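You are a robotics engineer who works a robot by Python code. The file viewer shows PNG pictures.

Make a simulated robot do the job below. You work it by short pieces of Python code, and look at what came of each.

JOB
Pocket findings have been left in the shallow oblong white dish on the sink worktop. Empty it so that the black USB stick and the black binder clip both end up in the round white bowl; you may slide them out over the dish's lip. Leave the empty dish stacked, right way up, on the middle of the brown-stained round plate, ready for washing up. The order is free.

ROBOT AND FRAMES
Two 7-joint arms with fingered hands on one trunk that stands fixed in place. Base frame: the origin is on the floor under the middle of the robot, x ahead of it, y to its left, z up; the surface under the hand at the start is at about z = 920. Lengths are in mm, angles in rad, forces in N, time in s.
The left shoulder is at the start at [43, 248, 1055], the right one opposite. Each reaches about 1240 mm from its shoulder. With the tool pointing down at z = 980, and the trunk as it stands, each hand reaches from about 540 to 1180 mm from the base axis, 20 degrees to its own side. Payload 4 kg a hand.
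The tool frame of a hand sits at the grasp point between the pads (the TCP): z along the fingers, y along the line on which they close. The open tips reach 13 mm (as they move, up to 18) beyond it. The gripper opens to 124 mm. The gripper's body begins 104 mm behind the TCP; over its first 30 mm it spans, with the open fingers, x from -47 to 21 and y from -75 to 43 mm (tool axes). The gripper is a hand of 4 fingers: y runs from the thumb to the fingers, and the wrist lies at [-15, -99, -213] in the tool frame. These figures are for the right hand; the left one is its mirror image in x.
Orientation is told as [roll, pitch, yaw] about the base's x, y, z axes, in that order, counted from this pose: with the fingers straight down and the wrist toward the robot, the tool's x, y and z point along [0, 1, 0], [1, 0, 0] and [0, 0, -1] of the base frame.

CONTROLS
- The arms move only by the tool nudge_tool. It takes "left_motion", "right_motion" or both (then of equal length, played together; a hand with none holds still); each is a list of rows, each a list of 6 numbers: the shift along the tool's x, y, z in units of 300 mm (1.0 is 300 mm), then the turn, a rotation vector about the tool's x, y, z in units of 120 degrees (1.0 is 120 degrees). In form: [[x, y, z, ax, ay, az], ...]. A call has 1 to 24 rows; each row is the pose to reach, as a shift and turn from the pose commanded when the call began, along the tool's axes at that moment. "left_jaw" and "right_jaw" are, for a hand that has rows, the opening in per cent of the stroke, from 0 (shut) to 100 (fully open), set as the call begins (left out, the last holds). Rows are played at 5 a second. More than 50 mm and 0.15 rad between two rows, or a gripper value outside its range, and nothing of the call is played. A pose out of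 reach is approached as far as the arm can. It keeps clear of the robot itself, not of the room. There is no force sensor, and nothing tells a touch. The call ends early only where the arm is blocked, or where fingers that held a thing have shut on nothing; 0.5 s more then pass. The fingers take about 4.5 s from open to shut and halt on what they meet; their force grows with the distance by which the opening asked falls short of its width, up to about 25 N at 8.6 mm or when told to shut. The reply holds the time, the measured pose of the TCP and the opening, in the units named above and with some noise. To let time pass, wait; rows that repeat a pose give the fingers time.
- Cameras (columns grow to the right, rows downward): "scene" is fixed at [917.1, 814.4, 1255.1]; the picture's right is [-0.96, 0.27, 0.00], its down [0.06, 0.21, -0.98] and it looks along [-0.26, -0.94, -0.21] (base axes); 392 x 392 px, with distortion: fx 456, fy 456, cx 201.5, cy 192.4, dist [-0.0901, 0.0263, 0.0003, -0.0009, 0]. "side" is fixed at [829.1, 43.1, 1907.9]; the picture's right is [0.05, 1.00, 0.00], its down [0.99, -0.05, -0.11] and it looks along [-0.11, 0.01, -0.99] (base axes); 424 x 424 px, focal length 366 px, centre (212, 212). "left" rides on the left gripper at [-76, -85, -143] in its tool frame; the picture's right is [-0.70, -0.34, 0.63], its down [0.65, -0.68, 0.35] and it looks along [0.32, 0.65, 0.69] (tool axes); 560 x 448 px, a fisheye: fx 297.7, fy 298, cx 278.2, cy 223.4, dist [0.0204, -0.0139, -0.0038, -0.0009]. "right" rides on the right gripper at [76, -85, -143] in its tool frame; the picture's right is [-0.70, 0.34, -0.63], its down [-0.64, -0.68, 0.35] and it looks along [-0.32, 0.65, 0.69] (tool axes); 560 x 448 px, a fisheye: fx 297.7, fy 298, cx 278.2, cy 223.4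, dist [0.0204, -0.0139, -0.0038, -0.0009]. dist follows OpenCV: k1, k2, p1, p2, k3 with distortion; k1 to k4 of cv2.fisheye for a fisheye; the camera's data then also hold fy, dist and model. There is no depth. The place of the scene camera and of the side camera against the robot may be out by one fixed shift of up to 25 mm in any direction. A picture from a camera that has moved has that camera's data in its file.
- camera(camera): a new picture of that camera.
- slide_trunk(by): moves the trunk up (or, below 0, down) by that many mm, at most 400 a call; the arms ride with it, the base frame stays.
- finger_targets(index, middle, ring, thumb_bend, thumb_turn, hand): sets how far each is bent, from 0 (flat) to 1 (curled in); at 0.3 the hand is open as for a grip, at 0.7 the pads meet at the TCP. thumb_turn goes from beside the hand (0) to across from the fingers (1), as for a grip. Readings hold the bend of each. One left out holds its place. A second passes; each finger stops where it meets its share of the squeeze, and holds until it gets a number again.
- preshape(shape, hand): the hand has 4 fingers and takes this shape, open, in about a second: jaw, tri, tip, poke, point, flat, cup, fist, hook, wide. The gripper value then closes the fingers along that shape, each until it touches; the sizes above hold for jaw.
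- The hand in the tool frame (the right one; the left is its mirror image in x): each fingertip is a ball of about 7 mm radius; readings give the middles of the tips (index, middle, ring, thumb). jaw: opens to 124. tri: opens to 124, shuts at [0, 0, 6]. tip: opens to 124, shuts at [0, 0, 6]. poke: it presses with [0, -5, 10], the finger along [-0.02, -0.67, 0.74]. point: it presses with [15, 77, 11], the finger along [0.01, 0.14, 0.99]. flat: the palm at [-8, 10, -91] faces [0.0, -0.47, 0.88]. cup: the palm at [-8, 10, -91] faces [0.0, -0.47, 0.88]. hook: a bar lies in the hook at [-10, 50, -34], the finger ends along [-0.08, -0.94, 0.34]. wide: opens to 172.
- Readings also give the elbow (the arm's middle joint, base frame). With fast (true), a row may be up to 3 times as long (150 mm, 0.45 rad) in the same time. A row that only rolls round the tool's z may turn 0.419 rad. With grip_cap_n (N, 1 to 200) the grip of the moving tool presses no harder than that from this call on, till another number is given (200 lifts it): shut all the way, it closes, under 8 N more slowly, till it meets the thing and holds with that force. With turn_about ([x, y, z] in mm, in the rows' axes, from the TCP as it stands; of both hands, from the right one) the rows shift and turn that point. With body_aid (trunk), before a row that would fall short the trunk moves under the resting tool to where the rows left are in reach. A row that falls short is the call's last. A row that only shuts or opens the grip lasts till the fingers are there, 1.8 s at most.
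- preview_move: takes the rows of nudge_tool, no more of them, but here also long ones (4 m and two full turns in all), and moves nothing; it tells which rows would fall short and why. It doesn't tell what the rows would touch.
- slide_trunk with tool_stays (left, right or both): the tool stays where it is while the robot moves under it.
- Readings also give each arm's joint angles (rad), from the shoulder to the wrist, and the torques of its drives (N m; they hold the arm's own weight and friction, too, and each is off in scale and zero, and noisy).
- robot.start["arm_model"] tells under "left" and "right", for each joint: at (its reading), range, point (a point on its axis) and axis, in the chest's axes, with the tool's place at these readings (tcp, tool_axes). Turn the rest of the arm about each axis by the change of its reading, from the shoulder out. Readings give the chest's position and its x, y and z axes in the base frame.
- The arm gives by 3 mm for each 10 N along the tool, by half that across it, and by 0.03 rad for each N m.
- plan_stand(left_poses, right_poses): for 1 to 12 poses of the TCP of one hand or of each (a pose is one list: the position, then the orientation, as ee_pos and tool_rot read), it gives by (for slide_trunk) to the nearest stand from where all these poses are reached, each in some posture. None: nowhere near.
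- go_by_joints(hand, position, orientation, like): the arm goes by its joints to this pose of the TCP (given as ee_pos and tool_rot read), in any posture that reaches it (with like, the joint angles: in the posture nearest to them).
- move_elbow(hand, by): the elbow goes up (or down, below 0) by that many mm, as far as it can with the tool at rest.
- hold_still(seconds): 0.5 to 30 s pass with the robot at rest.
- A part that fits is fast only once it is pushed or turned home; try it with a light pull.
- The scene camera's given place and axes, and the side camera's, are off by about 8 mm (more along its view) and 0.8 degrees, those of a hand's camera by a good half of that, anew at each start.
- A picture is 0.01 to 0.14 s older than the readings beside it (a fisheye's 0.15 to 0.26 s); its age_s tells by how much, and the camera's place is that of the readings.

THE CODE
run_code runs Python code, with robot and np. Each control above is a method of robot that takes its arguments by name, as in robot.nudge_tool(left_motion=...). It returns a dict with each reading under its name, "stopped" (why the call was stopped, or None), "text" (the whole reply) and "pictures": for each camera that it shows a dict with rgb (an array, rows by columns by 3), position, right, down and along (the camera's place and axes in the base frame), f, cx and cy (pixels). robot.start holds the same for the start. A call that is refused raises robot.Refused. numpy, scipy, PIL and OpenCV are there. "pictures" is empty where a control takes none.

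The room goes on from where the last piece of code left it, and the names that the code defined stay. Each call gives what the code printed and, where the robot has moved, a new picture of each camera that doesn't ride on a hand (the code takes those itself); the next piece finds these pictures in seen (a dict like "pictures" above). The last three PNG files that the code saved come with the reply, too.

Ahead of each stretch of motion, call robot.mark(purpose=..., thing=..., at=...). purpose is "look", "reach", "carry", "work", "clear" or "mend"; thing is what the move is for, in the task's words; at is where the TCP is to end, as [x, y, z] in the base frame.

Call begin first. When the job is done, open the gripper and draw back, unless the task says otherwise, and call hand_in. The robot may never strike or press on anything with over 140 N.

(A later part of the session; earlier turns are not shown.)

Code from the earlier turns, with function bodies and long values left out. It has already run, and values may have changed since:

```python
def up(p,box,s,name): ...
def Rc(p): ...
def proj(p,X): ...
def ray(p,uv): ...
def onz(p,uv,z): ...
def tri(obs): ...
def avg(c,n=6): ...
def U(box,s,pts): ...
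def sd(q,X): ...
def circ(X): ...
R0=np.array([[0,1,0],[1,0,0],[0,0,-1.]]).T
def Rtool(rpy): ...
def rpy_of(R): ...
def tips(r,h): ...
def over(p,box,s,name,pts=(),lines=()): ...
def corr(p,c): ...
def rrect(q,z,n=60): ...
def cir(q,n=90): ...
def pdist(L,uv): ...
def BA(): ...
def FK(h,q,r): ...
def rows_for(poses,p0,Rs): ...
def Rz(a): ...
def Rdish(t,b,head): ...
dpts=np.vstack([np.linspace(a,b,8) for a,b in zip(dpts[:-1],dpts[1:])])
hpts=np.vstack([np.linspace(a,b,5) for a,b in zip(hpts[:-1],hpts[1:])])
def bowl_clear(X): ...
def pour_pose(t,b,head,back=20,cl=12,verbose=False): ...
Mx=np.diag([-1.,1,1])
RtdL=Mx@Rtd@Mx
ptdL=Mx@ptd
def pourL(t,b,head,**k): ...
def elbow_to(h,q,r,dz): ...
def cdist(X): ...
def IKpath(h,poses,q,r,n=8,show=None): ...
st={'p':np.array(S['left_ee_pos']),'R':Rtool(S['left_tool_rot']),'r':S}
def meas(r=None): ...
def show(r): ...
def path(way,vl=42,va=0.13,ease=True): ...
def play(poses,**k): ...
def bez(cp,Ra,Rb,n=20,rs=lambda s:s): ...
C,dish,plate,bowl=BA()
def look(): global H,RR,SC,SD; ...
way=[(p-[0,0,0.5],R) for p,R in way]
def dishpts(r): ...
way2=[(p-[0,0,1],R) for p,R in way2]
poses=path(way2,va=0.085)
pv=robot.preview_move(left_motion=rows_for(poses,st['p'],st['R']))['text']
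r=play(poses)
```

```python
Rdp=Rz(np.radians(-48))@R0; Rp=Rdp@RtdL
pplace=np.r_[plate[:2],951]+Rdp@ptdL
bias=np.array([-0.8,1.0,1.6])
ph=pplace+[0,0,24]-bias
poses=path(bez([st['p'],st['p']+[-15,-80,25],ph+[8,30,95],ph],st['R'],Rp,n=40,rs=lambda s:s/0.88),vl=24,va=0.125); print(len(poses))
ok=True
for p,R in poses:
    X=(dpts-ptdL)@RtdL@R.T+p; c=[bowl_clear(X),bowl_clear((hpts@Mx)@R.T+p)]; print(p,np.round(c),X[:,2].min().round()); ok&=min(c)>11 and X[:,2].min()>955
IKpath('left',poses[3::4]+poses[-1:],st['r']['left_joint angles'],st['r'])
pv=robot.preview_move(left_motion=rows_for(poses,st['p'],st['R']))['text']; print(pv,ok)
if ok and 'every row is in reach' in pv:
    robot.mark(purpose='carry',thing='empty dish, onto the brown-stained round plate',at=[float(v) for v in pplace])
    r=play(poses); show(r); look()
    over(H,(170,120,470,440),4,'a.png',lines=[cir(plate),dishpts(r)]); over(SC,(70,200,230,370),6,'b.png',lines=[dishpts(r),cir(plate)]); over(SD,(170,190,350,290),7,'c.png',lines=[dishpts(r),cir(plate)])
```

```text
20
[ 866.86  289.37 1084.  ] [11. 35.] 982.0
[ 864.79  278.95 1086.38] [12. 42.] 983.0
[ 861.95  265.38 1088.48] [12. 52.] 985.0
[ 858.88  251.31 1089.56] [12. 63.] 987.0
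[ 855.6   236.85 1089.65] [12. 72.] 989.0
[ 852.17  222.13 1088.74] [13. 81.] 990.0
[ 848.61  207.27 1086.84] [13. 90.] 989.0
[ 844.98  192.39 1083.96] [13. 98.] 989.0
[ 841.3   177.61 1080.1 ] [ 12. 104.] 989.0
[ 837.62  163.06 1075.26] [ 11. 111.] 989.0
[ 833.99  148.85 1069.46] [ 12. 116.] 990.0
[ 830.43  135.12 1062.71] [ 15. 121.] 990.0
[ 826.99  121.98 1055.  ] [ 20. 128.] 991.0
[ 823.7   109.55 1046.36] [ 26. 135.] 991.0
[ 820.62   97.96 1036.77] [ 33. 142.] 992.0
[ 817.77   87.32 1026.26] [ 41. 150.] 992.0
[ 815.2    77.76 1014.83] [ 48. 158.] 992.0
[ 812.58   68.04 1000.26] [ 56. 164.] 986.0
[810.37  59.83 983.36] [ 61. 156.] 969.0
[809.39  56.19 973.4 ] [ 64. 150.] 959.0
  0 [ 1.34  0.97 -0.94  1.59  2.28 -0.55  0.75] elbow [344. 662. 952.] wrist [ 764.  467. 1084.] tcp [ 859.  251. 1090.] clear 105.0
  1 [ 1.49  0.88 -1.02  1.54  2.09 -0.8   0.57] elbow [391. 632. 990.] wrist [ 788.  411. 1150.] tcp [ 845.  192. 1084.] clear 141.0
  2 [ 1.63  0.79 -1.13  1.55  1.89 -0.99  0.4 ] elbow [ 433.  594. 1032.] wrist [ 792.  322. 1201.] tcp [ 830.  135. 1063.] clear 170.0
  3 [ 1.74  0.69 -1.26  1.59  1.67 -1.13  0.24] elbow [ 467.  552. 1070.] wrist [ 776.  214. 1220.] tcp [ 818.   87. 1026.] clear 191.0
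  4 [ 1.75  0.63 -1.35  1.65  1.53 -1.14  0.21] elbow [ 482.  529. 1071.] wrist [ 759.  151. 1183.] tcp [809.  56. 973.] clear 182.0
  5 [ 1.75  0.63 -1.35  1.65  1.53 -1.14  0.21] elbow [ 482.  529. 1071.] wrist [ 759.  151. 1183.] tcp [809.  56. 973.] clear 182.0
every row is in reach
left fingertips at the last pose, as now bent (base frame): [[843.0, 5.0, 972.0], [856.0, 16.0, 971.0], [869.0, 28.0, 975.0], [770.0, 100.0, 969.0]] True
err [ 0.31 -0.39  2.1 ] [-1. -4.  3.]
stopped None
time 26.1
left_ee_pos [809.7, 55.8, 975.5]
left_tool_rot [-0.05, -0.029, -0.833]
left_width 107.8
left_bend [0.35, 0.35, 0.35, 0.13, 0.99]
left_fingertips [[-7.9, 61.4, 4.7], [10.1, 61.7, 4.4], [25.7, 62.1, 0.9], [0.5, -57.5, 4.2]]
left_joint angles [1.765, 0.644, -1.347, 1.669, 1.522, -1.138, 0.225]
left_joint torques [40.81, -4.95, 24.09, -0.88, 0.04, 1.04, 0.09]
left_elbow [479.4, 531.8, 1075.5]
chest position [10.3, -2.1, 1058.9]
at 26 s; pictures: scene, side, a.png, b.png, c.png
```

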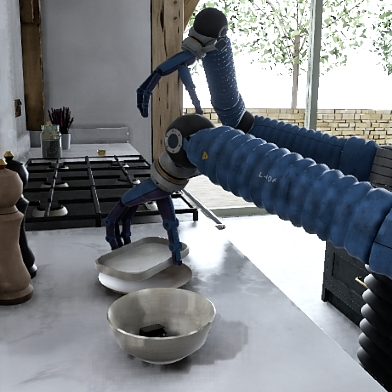

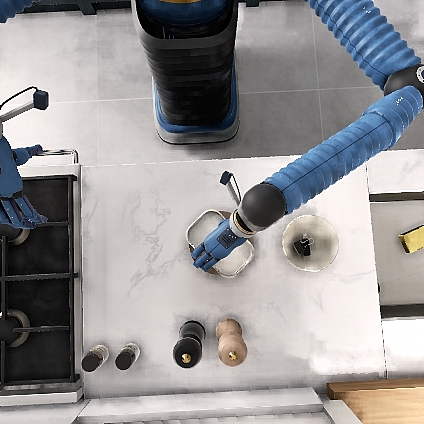

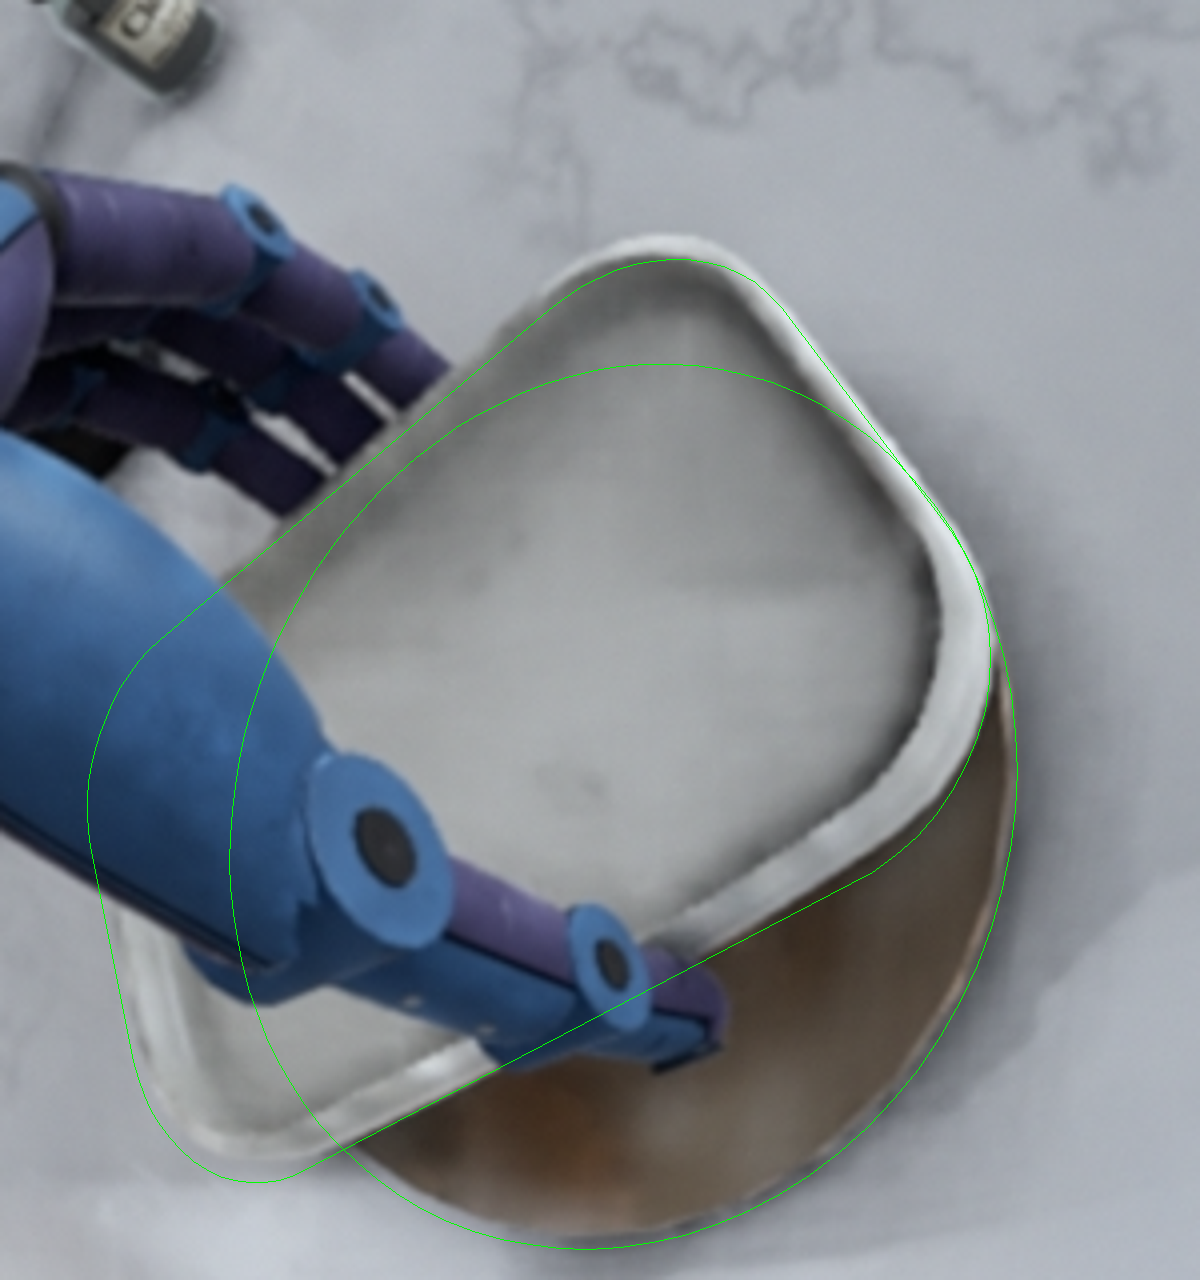

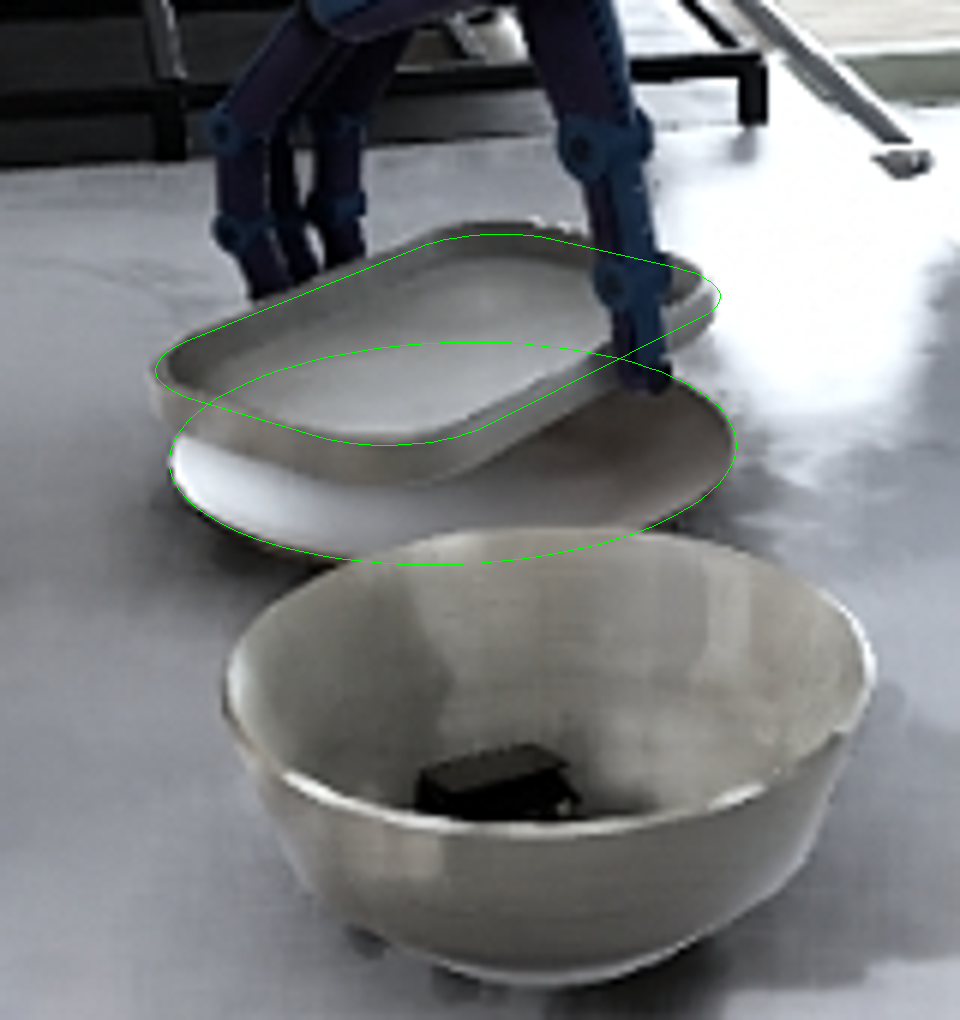

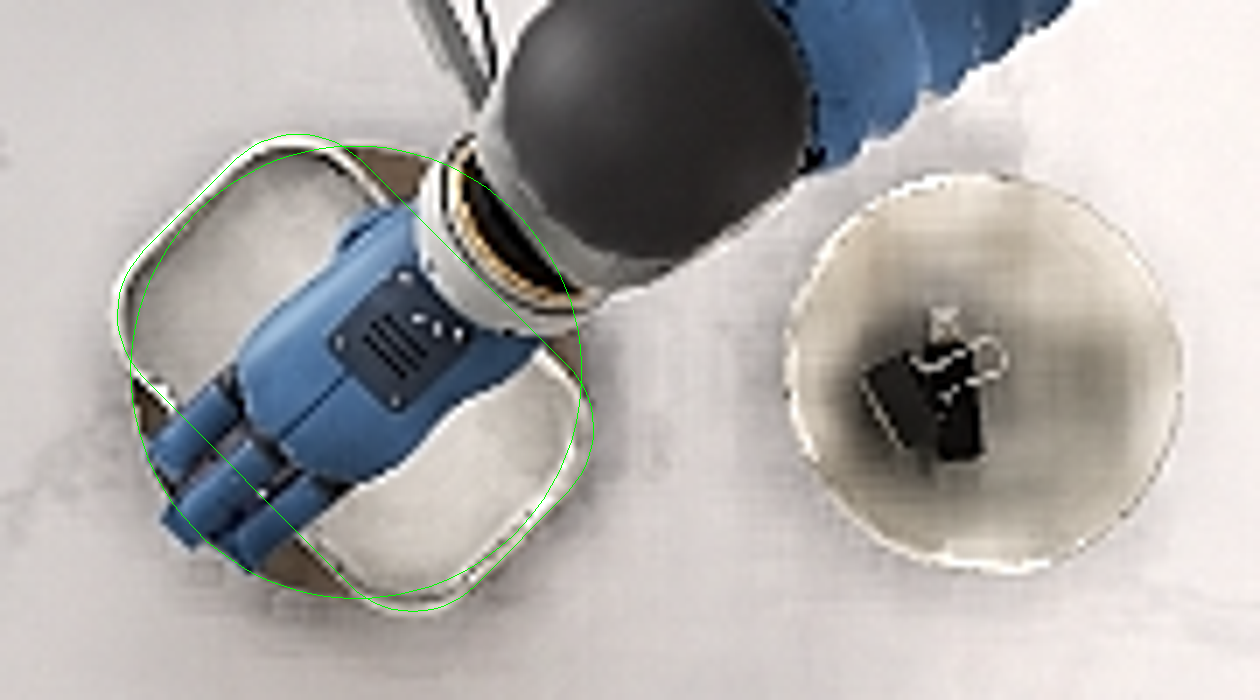

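```python
pt=np.array([st['p'][0]-0.3,st['p'][1]+2.0,949.0])
robot.mark(purpose='carry',thing='empty dish, onto the brown-stained round plate',at=[float(pt[0]),float(pt[1]),951.])
poses=[(np.r_[st['p'][:2]+(pt[:2]-st['p'][:2])*s,z],Rp) for s,z in [(0.3,969.5),(0.8,963),(1,957),(1,953),(1,950.5),(1,949)]]
r=play(poses); show(r); look()
over(H,(170,120,470,440),4,'a.png',lines=[cir(plate)]); over(SC,(80,220,210,310),9,'b.png'); over(RR,(0,70,130,190),8,'c.png')
```

```text
err [ 0.61 -0.09  0.8 ] [-1. -4.  3.]
stopped None
time 28.2
left_ee_pos [809.7, 58.1, 949.8]
left_tool_rot [-0.05, -0.029, -0.833]
left_width 107.8
left_bend [0.35, 0.35, 0.35, 0.13, 0.99]
left_fingertips [[-7.9, 61.4, 4.7], [10.1, 61.7, 4.4], [25.7, 62.1, 0.9], [0.5, -57.5, 4.2]]
left_joint angles [1.74, 0.66, -1.365, 1.684, 1.503, -1.107, 0.225]
left_joint torques [40.24, -6.08, 24.21, -1.51, -0.06, 0.86, -0.02]
left_elbow [476.3, 537.3, 1065.7]
chest position [10.2, -2.0, 1059.4]
at 28 s; pictures: scene, side, a.png, b.png, c.png
```

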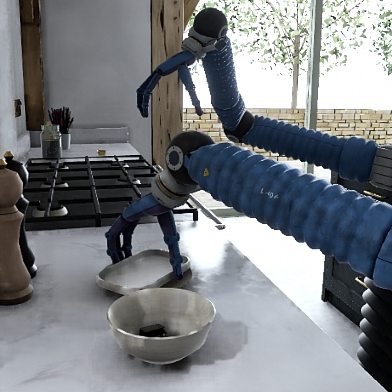

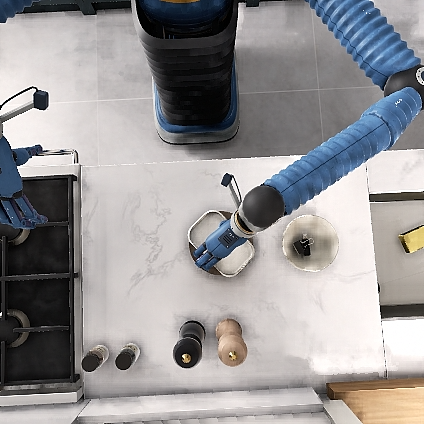

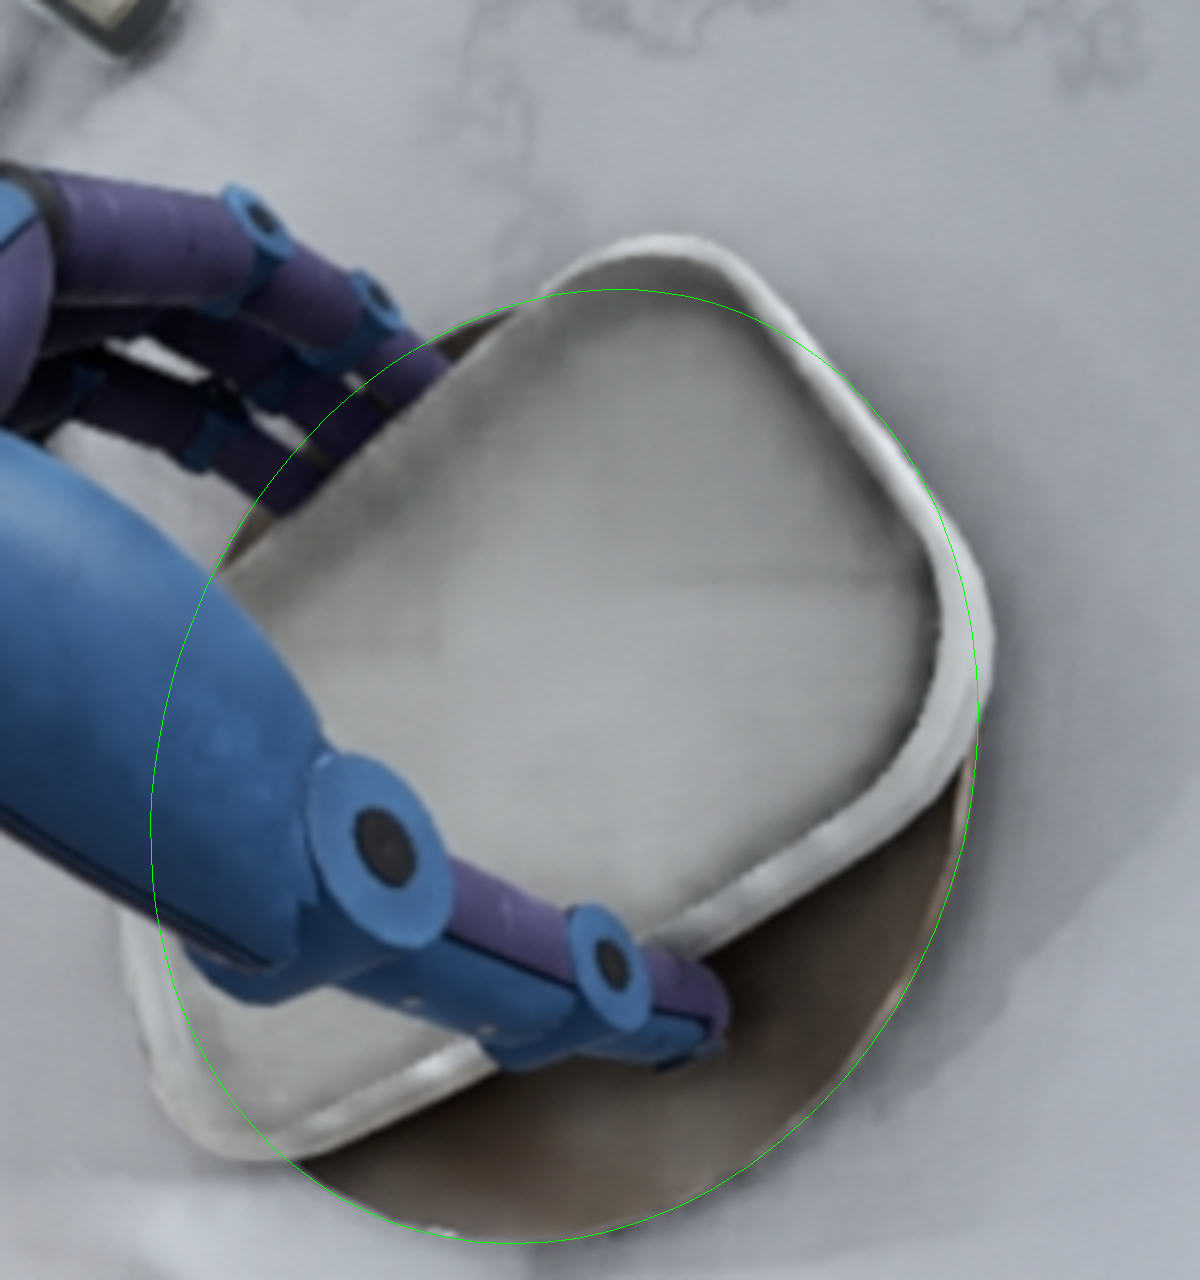

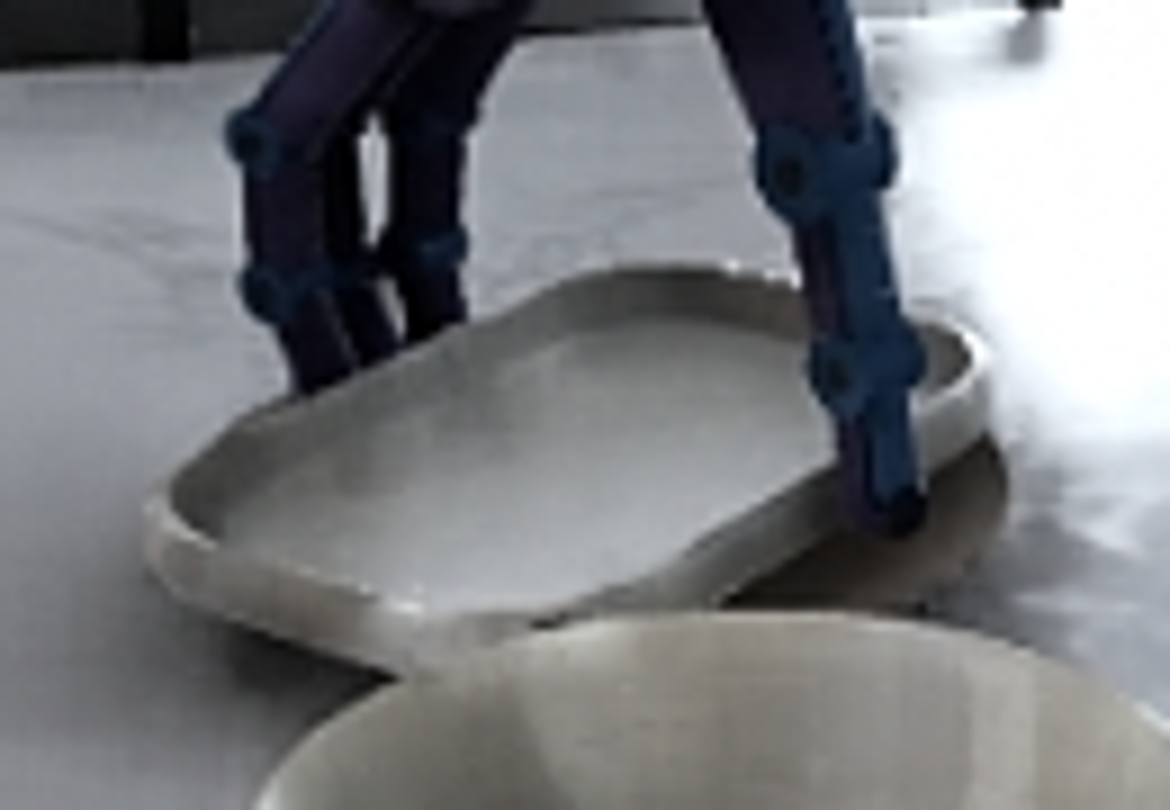

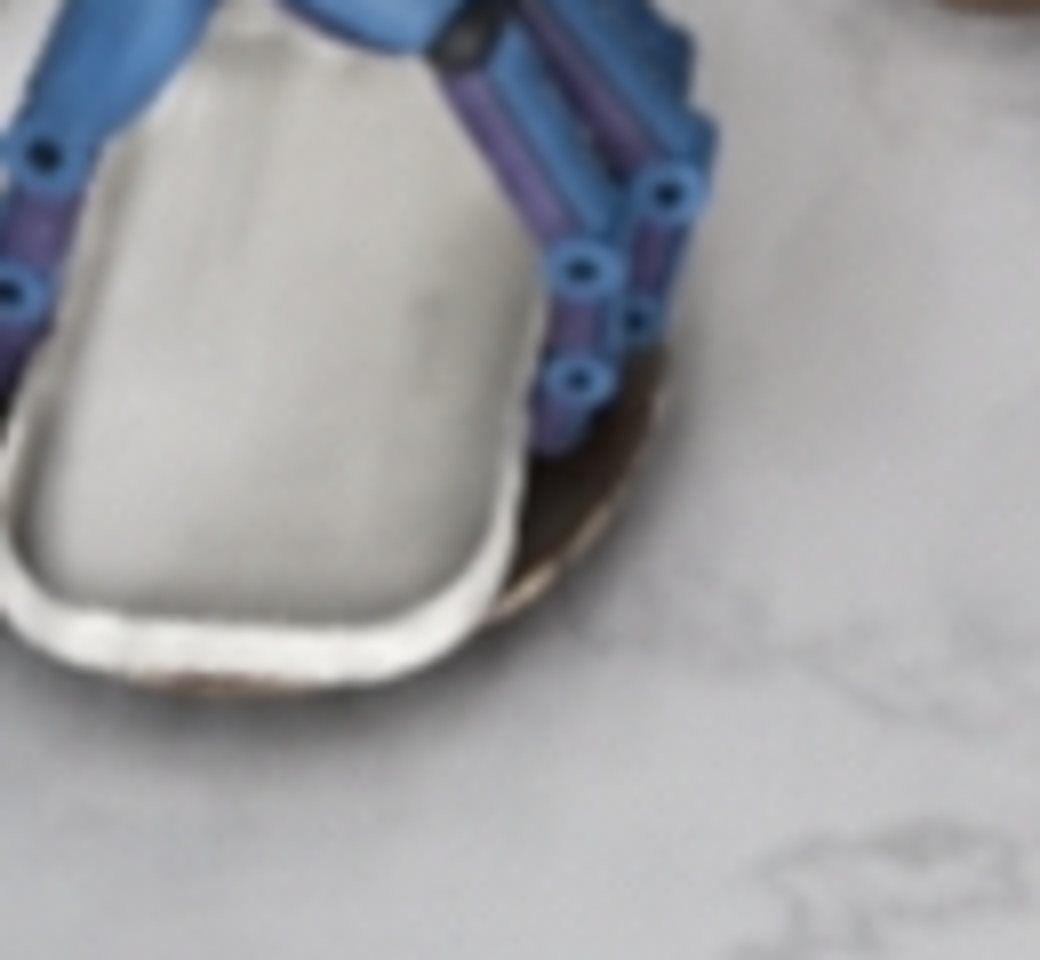

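```python
r=play([(st['p']-[0,0,1.2],Rp),(st['p']-[0,0,2.2],Rp)]); show(r); look()
over(H,(170,120,470,440),4,'a.png',lines=[cir(plate)]); over(SC,(80,220,210,310),9,'b.png')
```

```text
err [-0.09  0.81  1.5 ] [-1. -4.  3.]
stopped None
time 29.0
left_ee_pos [809.0, 59.0, 948.3]
left_tool_rot [-0.05, -0.029, -0.833]
left_width 107.8
left_bend [0.35, 0.35, 0.35, 0.13, 0.99]
left_fingertips [[-7.9, 61.4, 4.7], [10.1, 61.7, 4.4], [25.7, 62.1, 0.9], [0.5, -57.5, 4.2]]
left_joint angles [1.737, 0.658, -1.365, 1.682, 1.501, -1.105, 0.223]
left_joint torques [40.79, -7.12, 23.48, -1.01, -0.09, 0.9, 0.17]
left_elbow [478.6, 539.5, 1063.5]
chest position [10.2, -1.9, 1059.4]
at 29 s; pictures: scene, side, a.png, b.png
```

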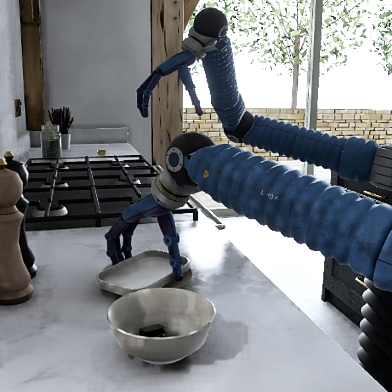

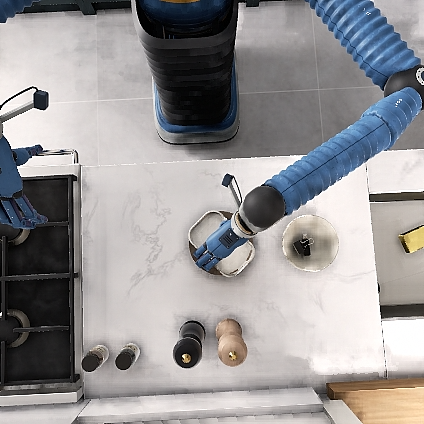

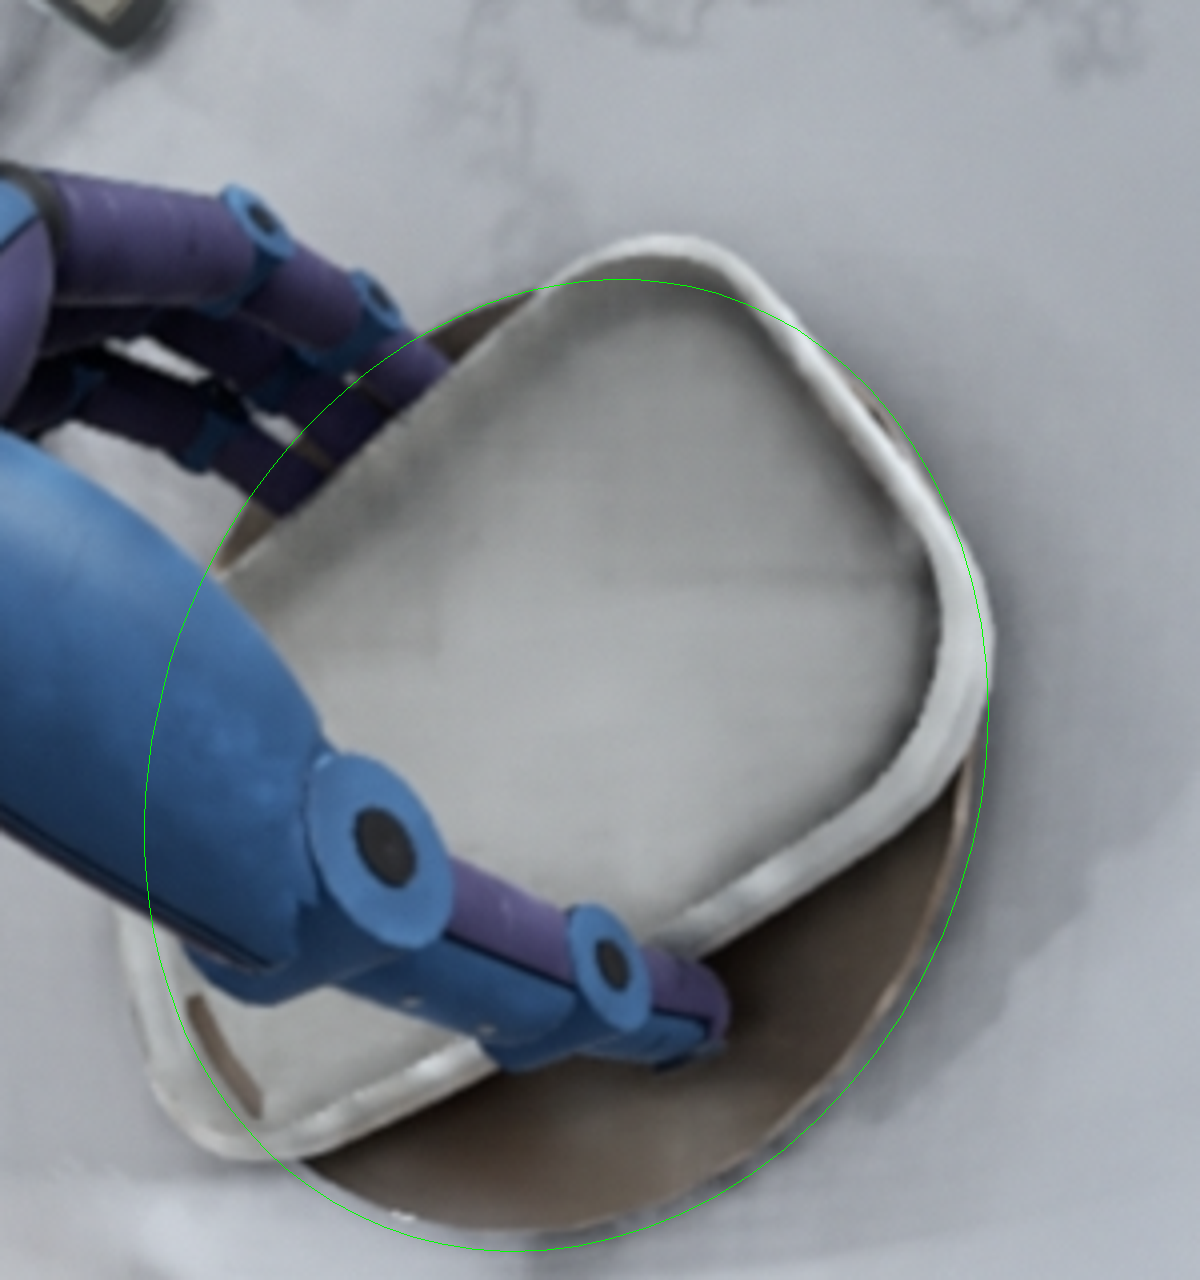

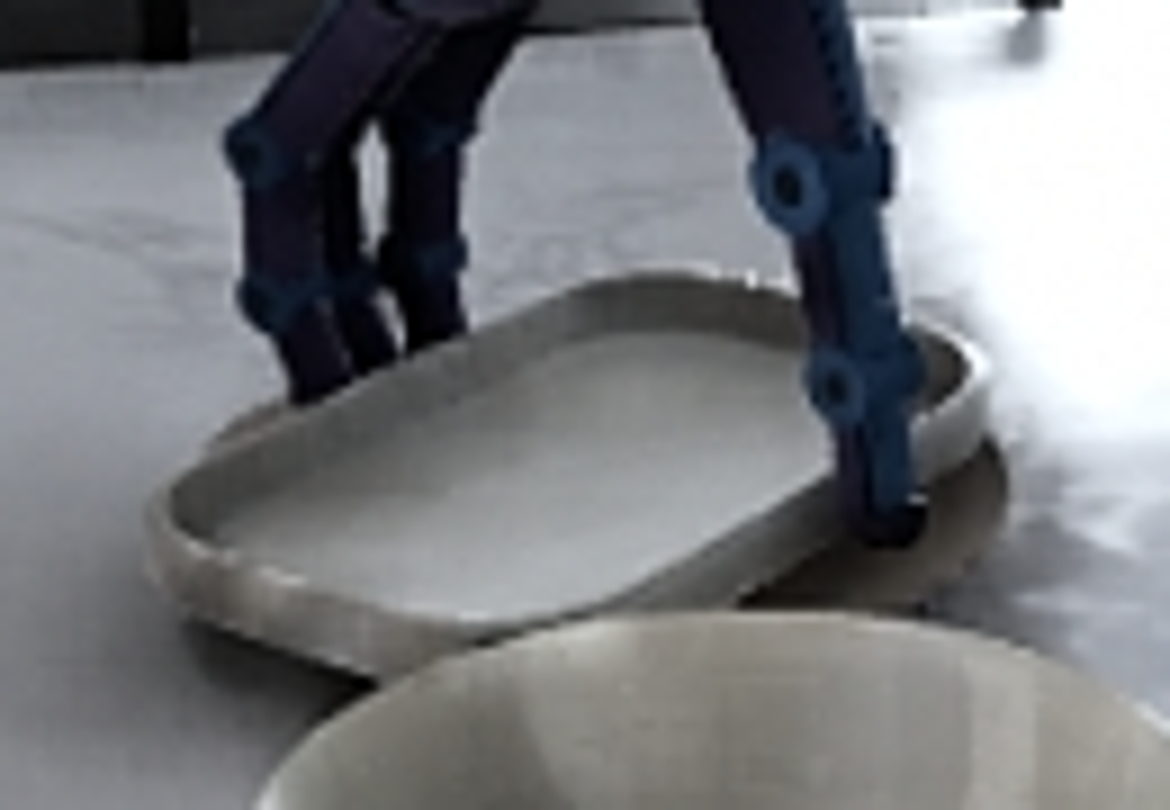

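```python
pclear=st['p']+[-60,40,190]
robot.mark(purpose='clear',thing='empty dish on the plate',at=[float(v) for v in pclear])
r=play([(st['p'],Rp)]*3,left_jaw=100); show(r); look()
over(H,(170,120,470,440),4,'a.png',lines=[cir(plate)]); over(SC,(80,220,210,310),9,'b.png'); over(RR,(0,70,130,190),8,'c.png')
```

```text
err [-0.49  0.71  1.5 ] [-1. -4.  3.]
stopped None
time 31.0
left_ee_pos [808.6, 58.9, 948.3]
left_tool_rot [-0.05, -0.029, -0.833]
left_width 123.7
left_bend [0.3, 0.3, 0.3, 0.3, 0.98]
left_fingertips [[-7.7, 69.5, 4.5], [9.9, 68.6, 5.0], [26.2, 69.0, 0.0], [0.6, -68.4, 0.5]]
left_joint angles [1.737, 0.658, -1.365, 1.684, 1.499, -1.105, 0.223]
left_joint torques [40.94, -5.69, 21.82, -1.6, 0.0, 0.74, 0.04]
left_elbow [478.6, 539.5, 1063.5]
chest position [10.0, -2.0, 1059.4]
at 31 s; pictures: scene, side, a.png, b.png, c.png
```

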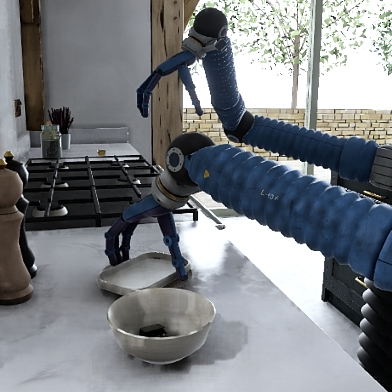

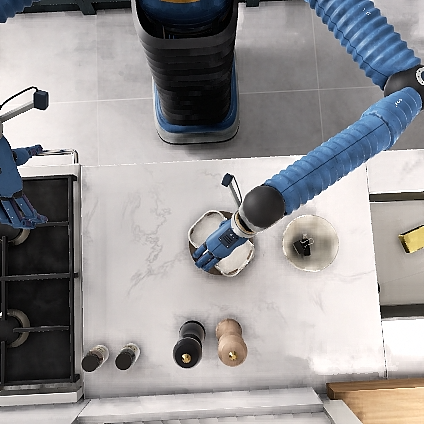

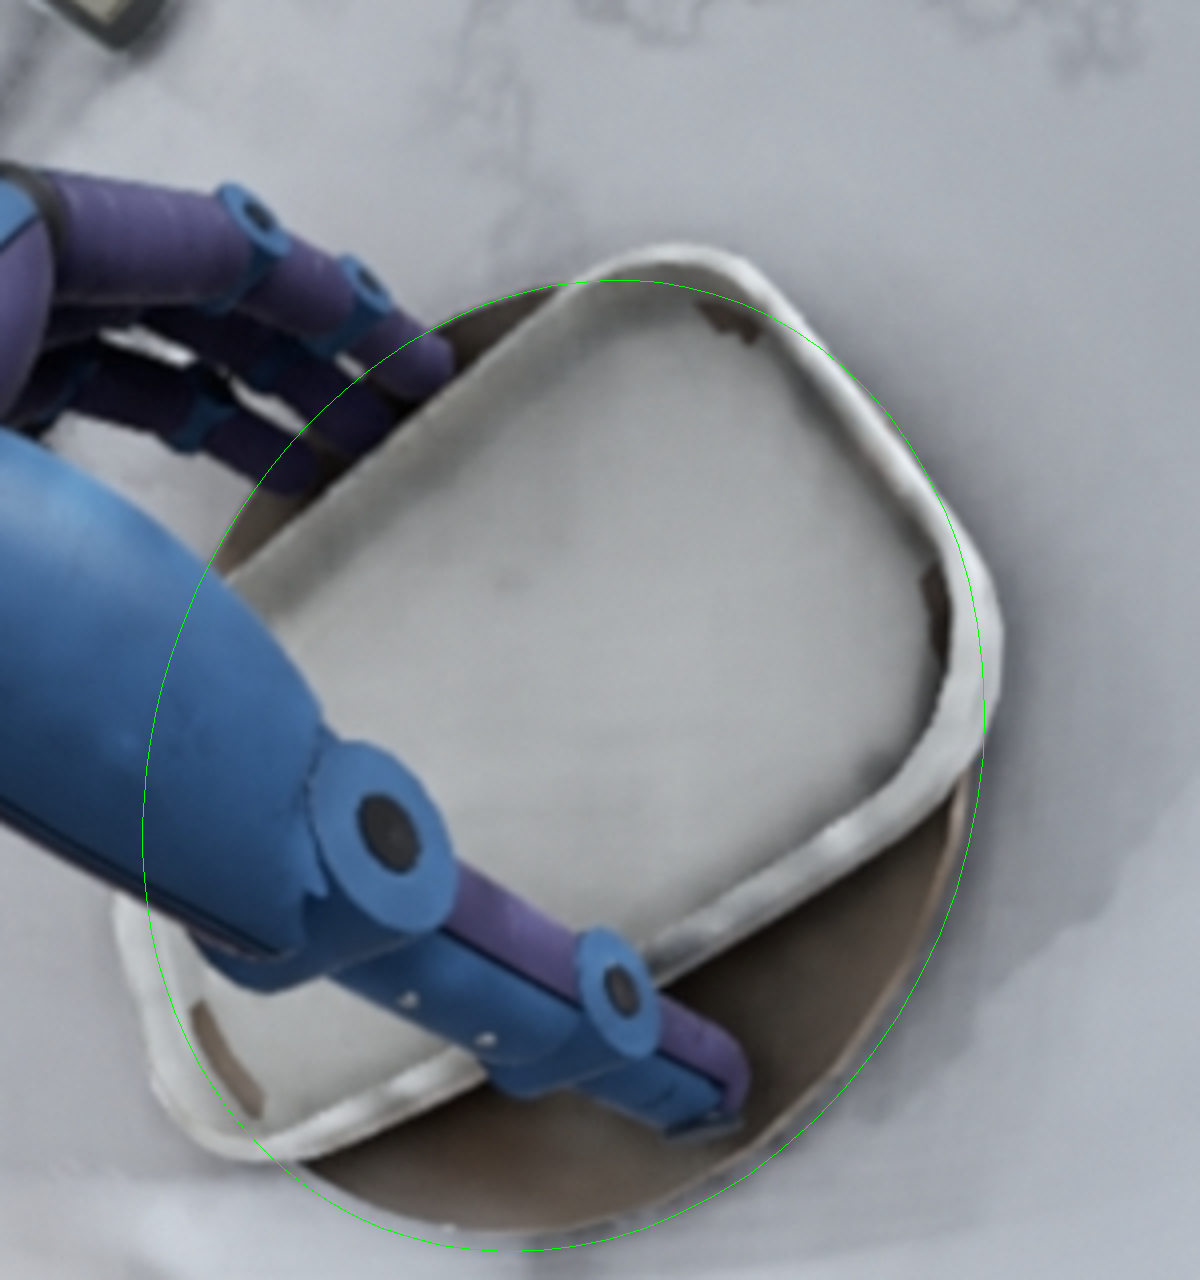

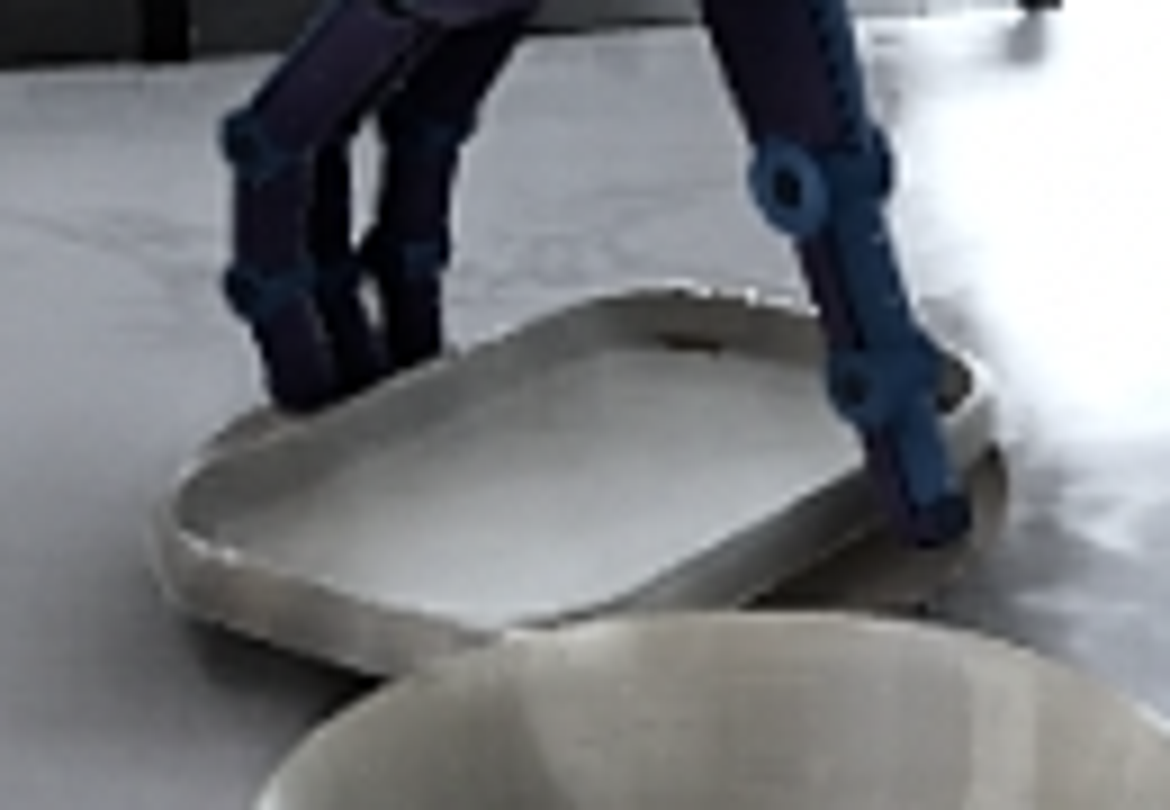

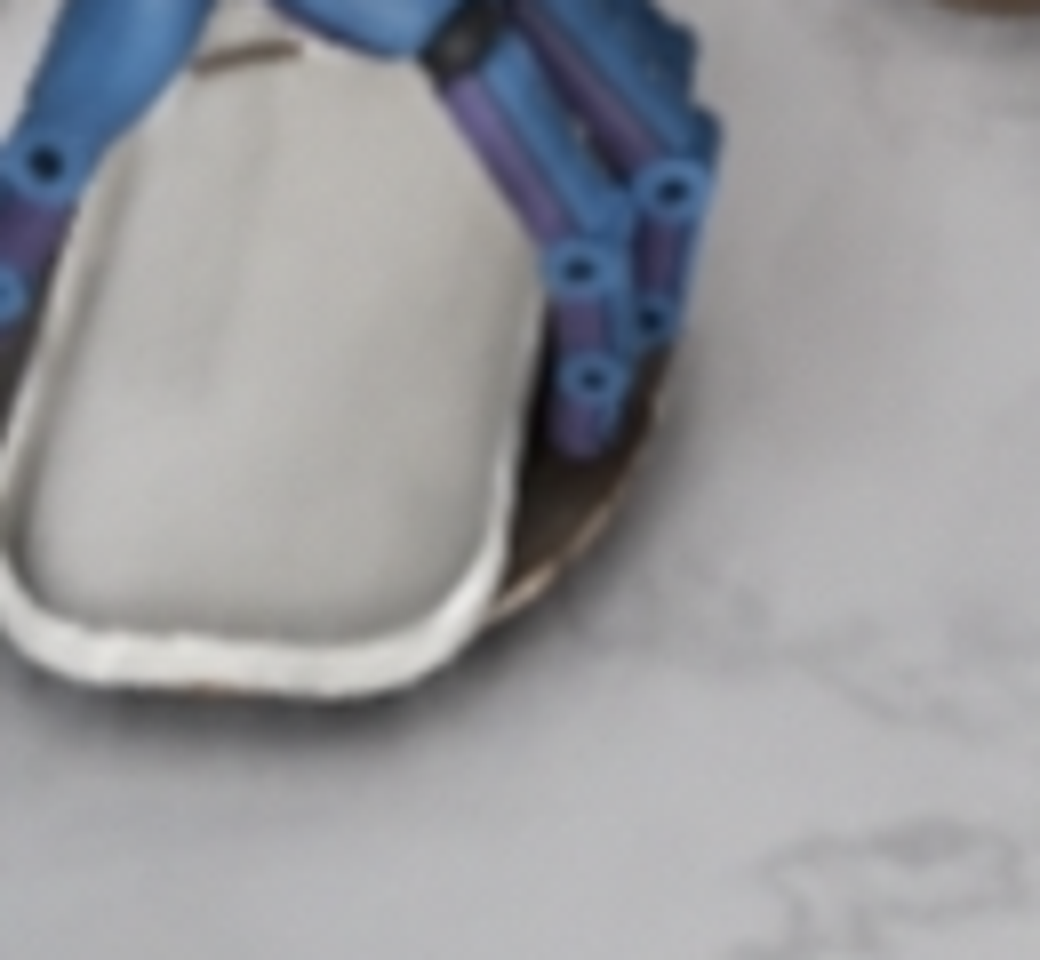

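```python
p0=st['p'].copy(); pclear=p0+[-140,40,190]
robot.mark(purpose='clear',thing='empty dish on the plate',at=[float(v) for v in pclear])
poses=path([(p0+[0,0,35],Rp)]+bez([p0+[0,0,35],p0+[0,0,130],pclear],Rp,Rp),vl=36)
r=play(poses); show(r); look()
over(H,(0,0,560,448),2,'a.png'); over(SC,(70,220,230,370),6,'b.png'); over(SD,(170,190,350,290),7,'c.png',lines=[cir(plate),cir(bowl),rrect([plate[0],plate[1],np.radians(42),84.5,55.5,32],947)])
```

```text
err [-0.39  1.21  1.8 ] [ 0. -6.  8.]
stopped None
time 33.2
left_ee_pos [668.7, 99.4, 1138.6]
left_tool_rot [-0.048, -0.03, -0.829]
left_width 123.7
left_bend [0.3, 0.3, 0.3, 0.3, 0.98]
left_fingertips [[-7.7, 69.5, 4.5], [9.9, 68.6, 5.0], [26.2, 69.0, 0.0], [0.6, -68.4, 0.5]]
left_joint angles [1.962, 0.787, -1.241, 1.901, 1.696, -1.323, 0.377]
left_joint torques [32.62, -11.07, 20.2, -5.51, -0.04, 0.76, 0.21]
left_elbow [419.1, 590.9, 1152.0]
chest position [9.6, -0.9, 1058.5]
at 33 s; pictures: scene, side, a.png, b.png, c.png
```

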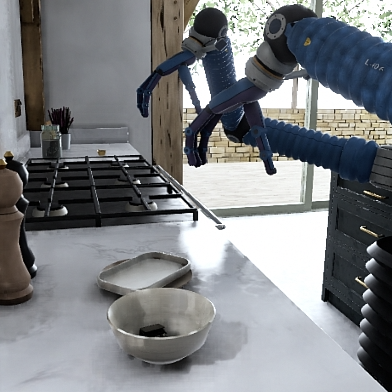

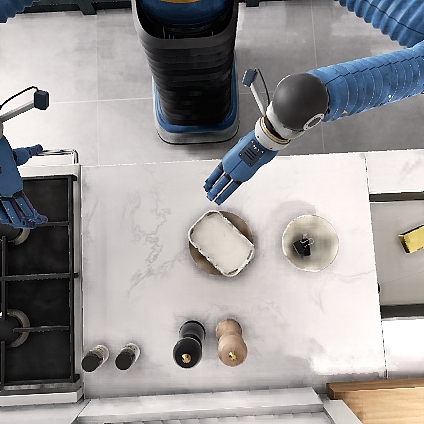

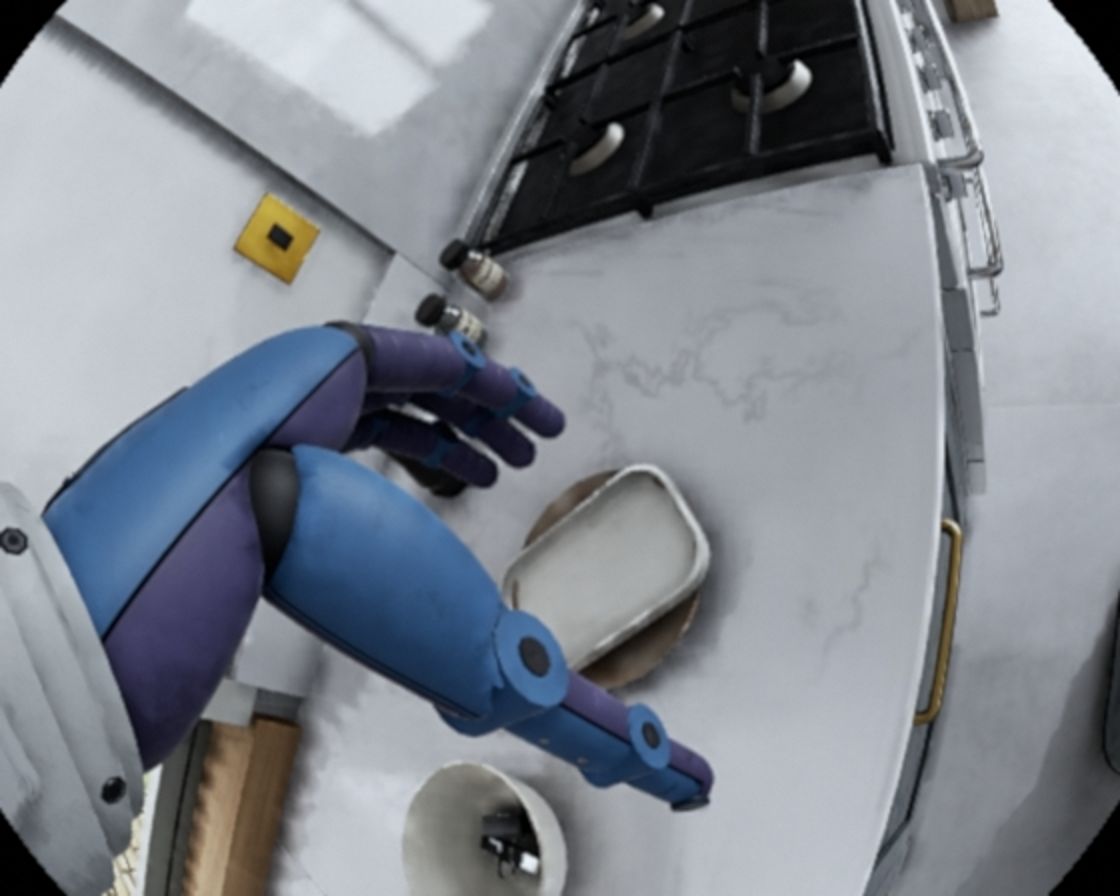

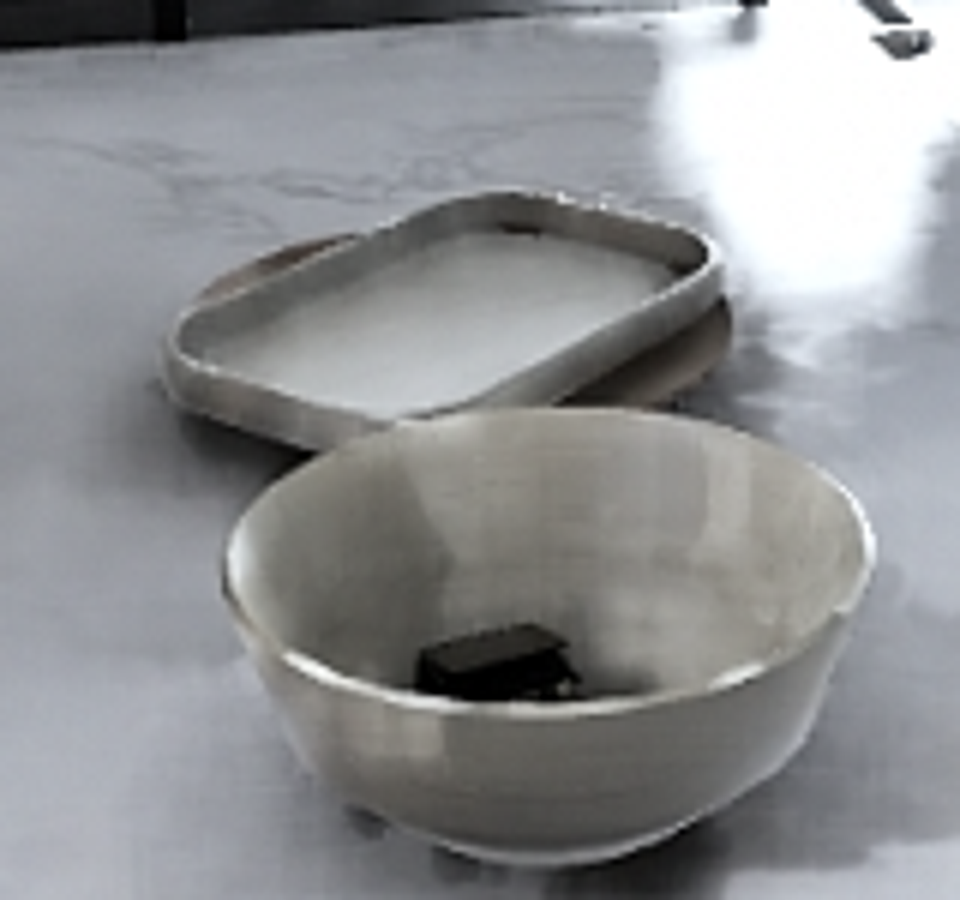

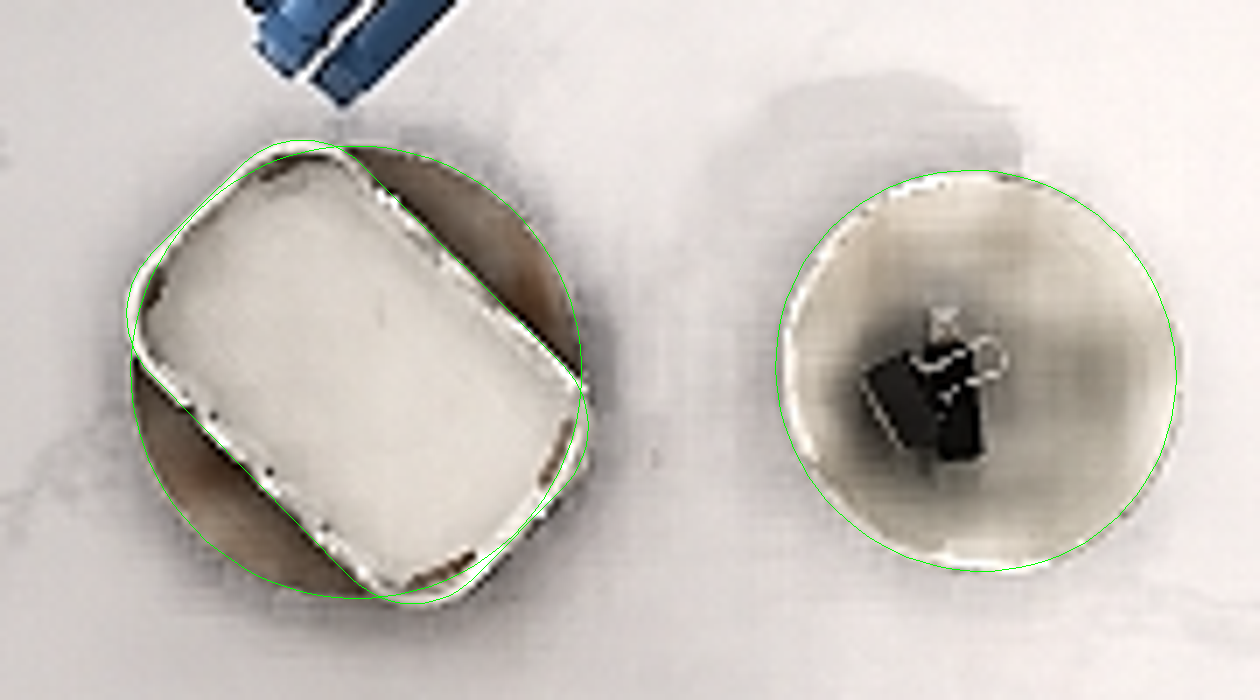

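Request:
hand_in()

```text
Handed in.
```

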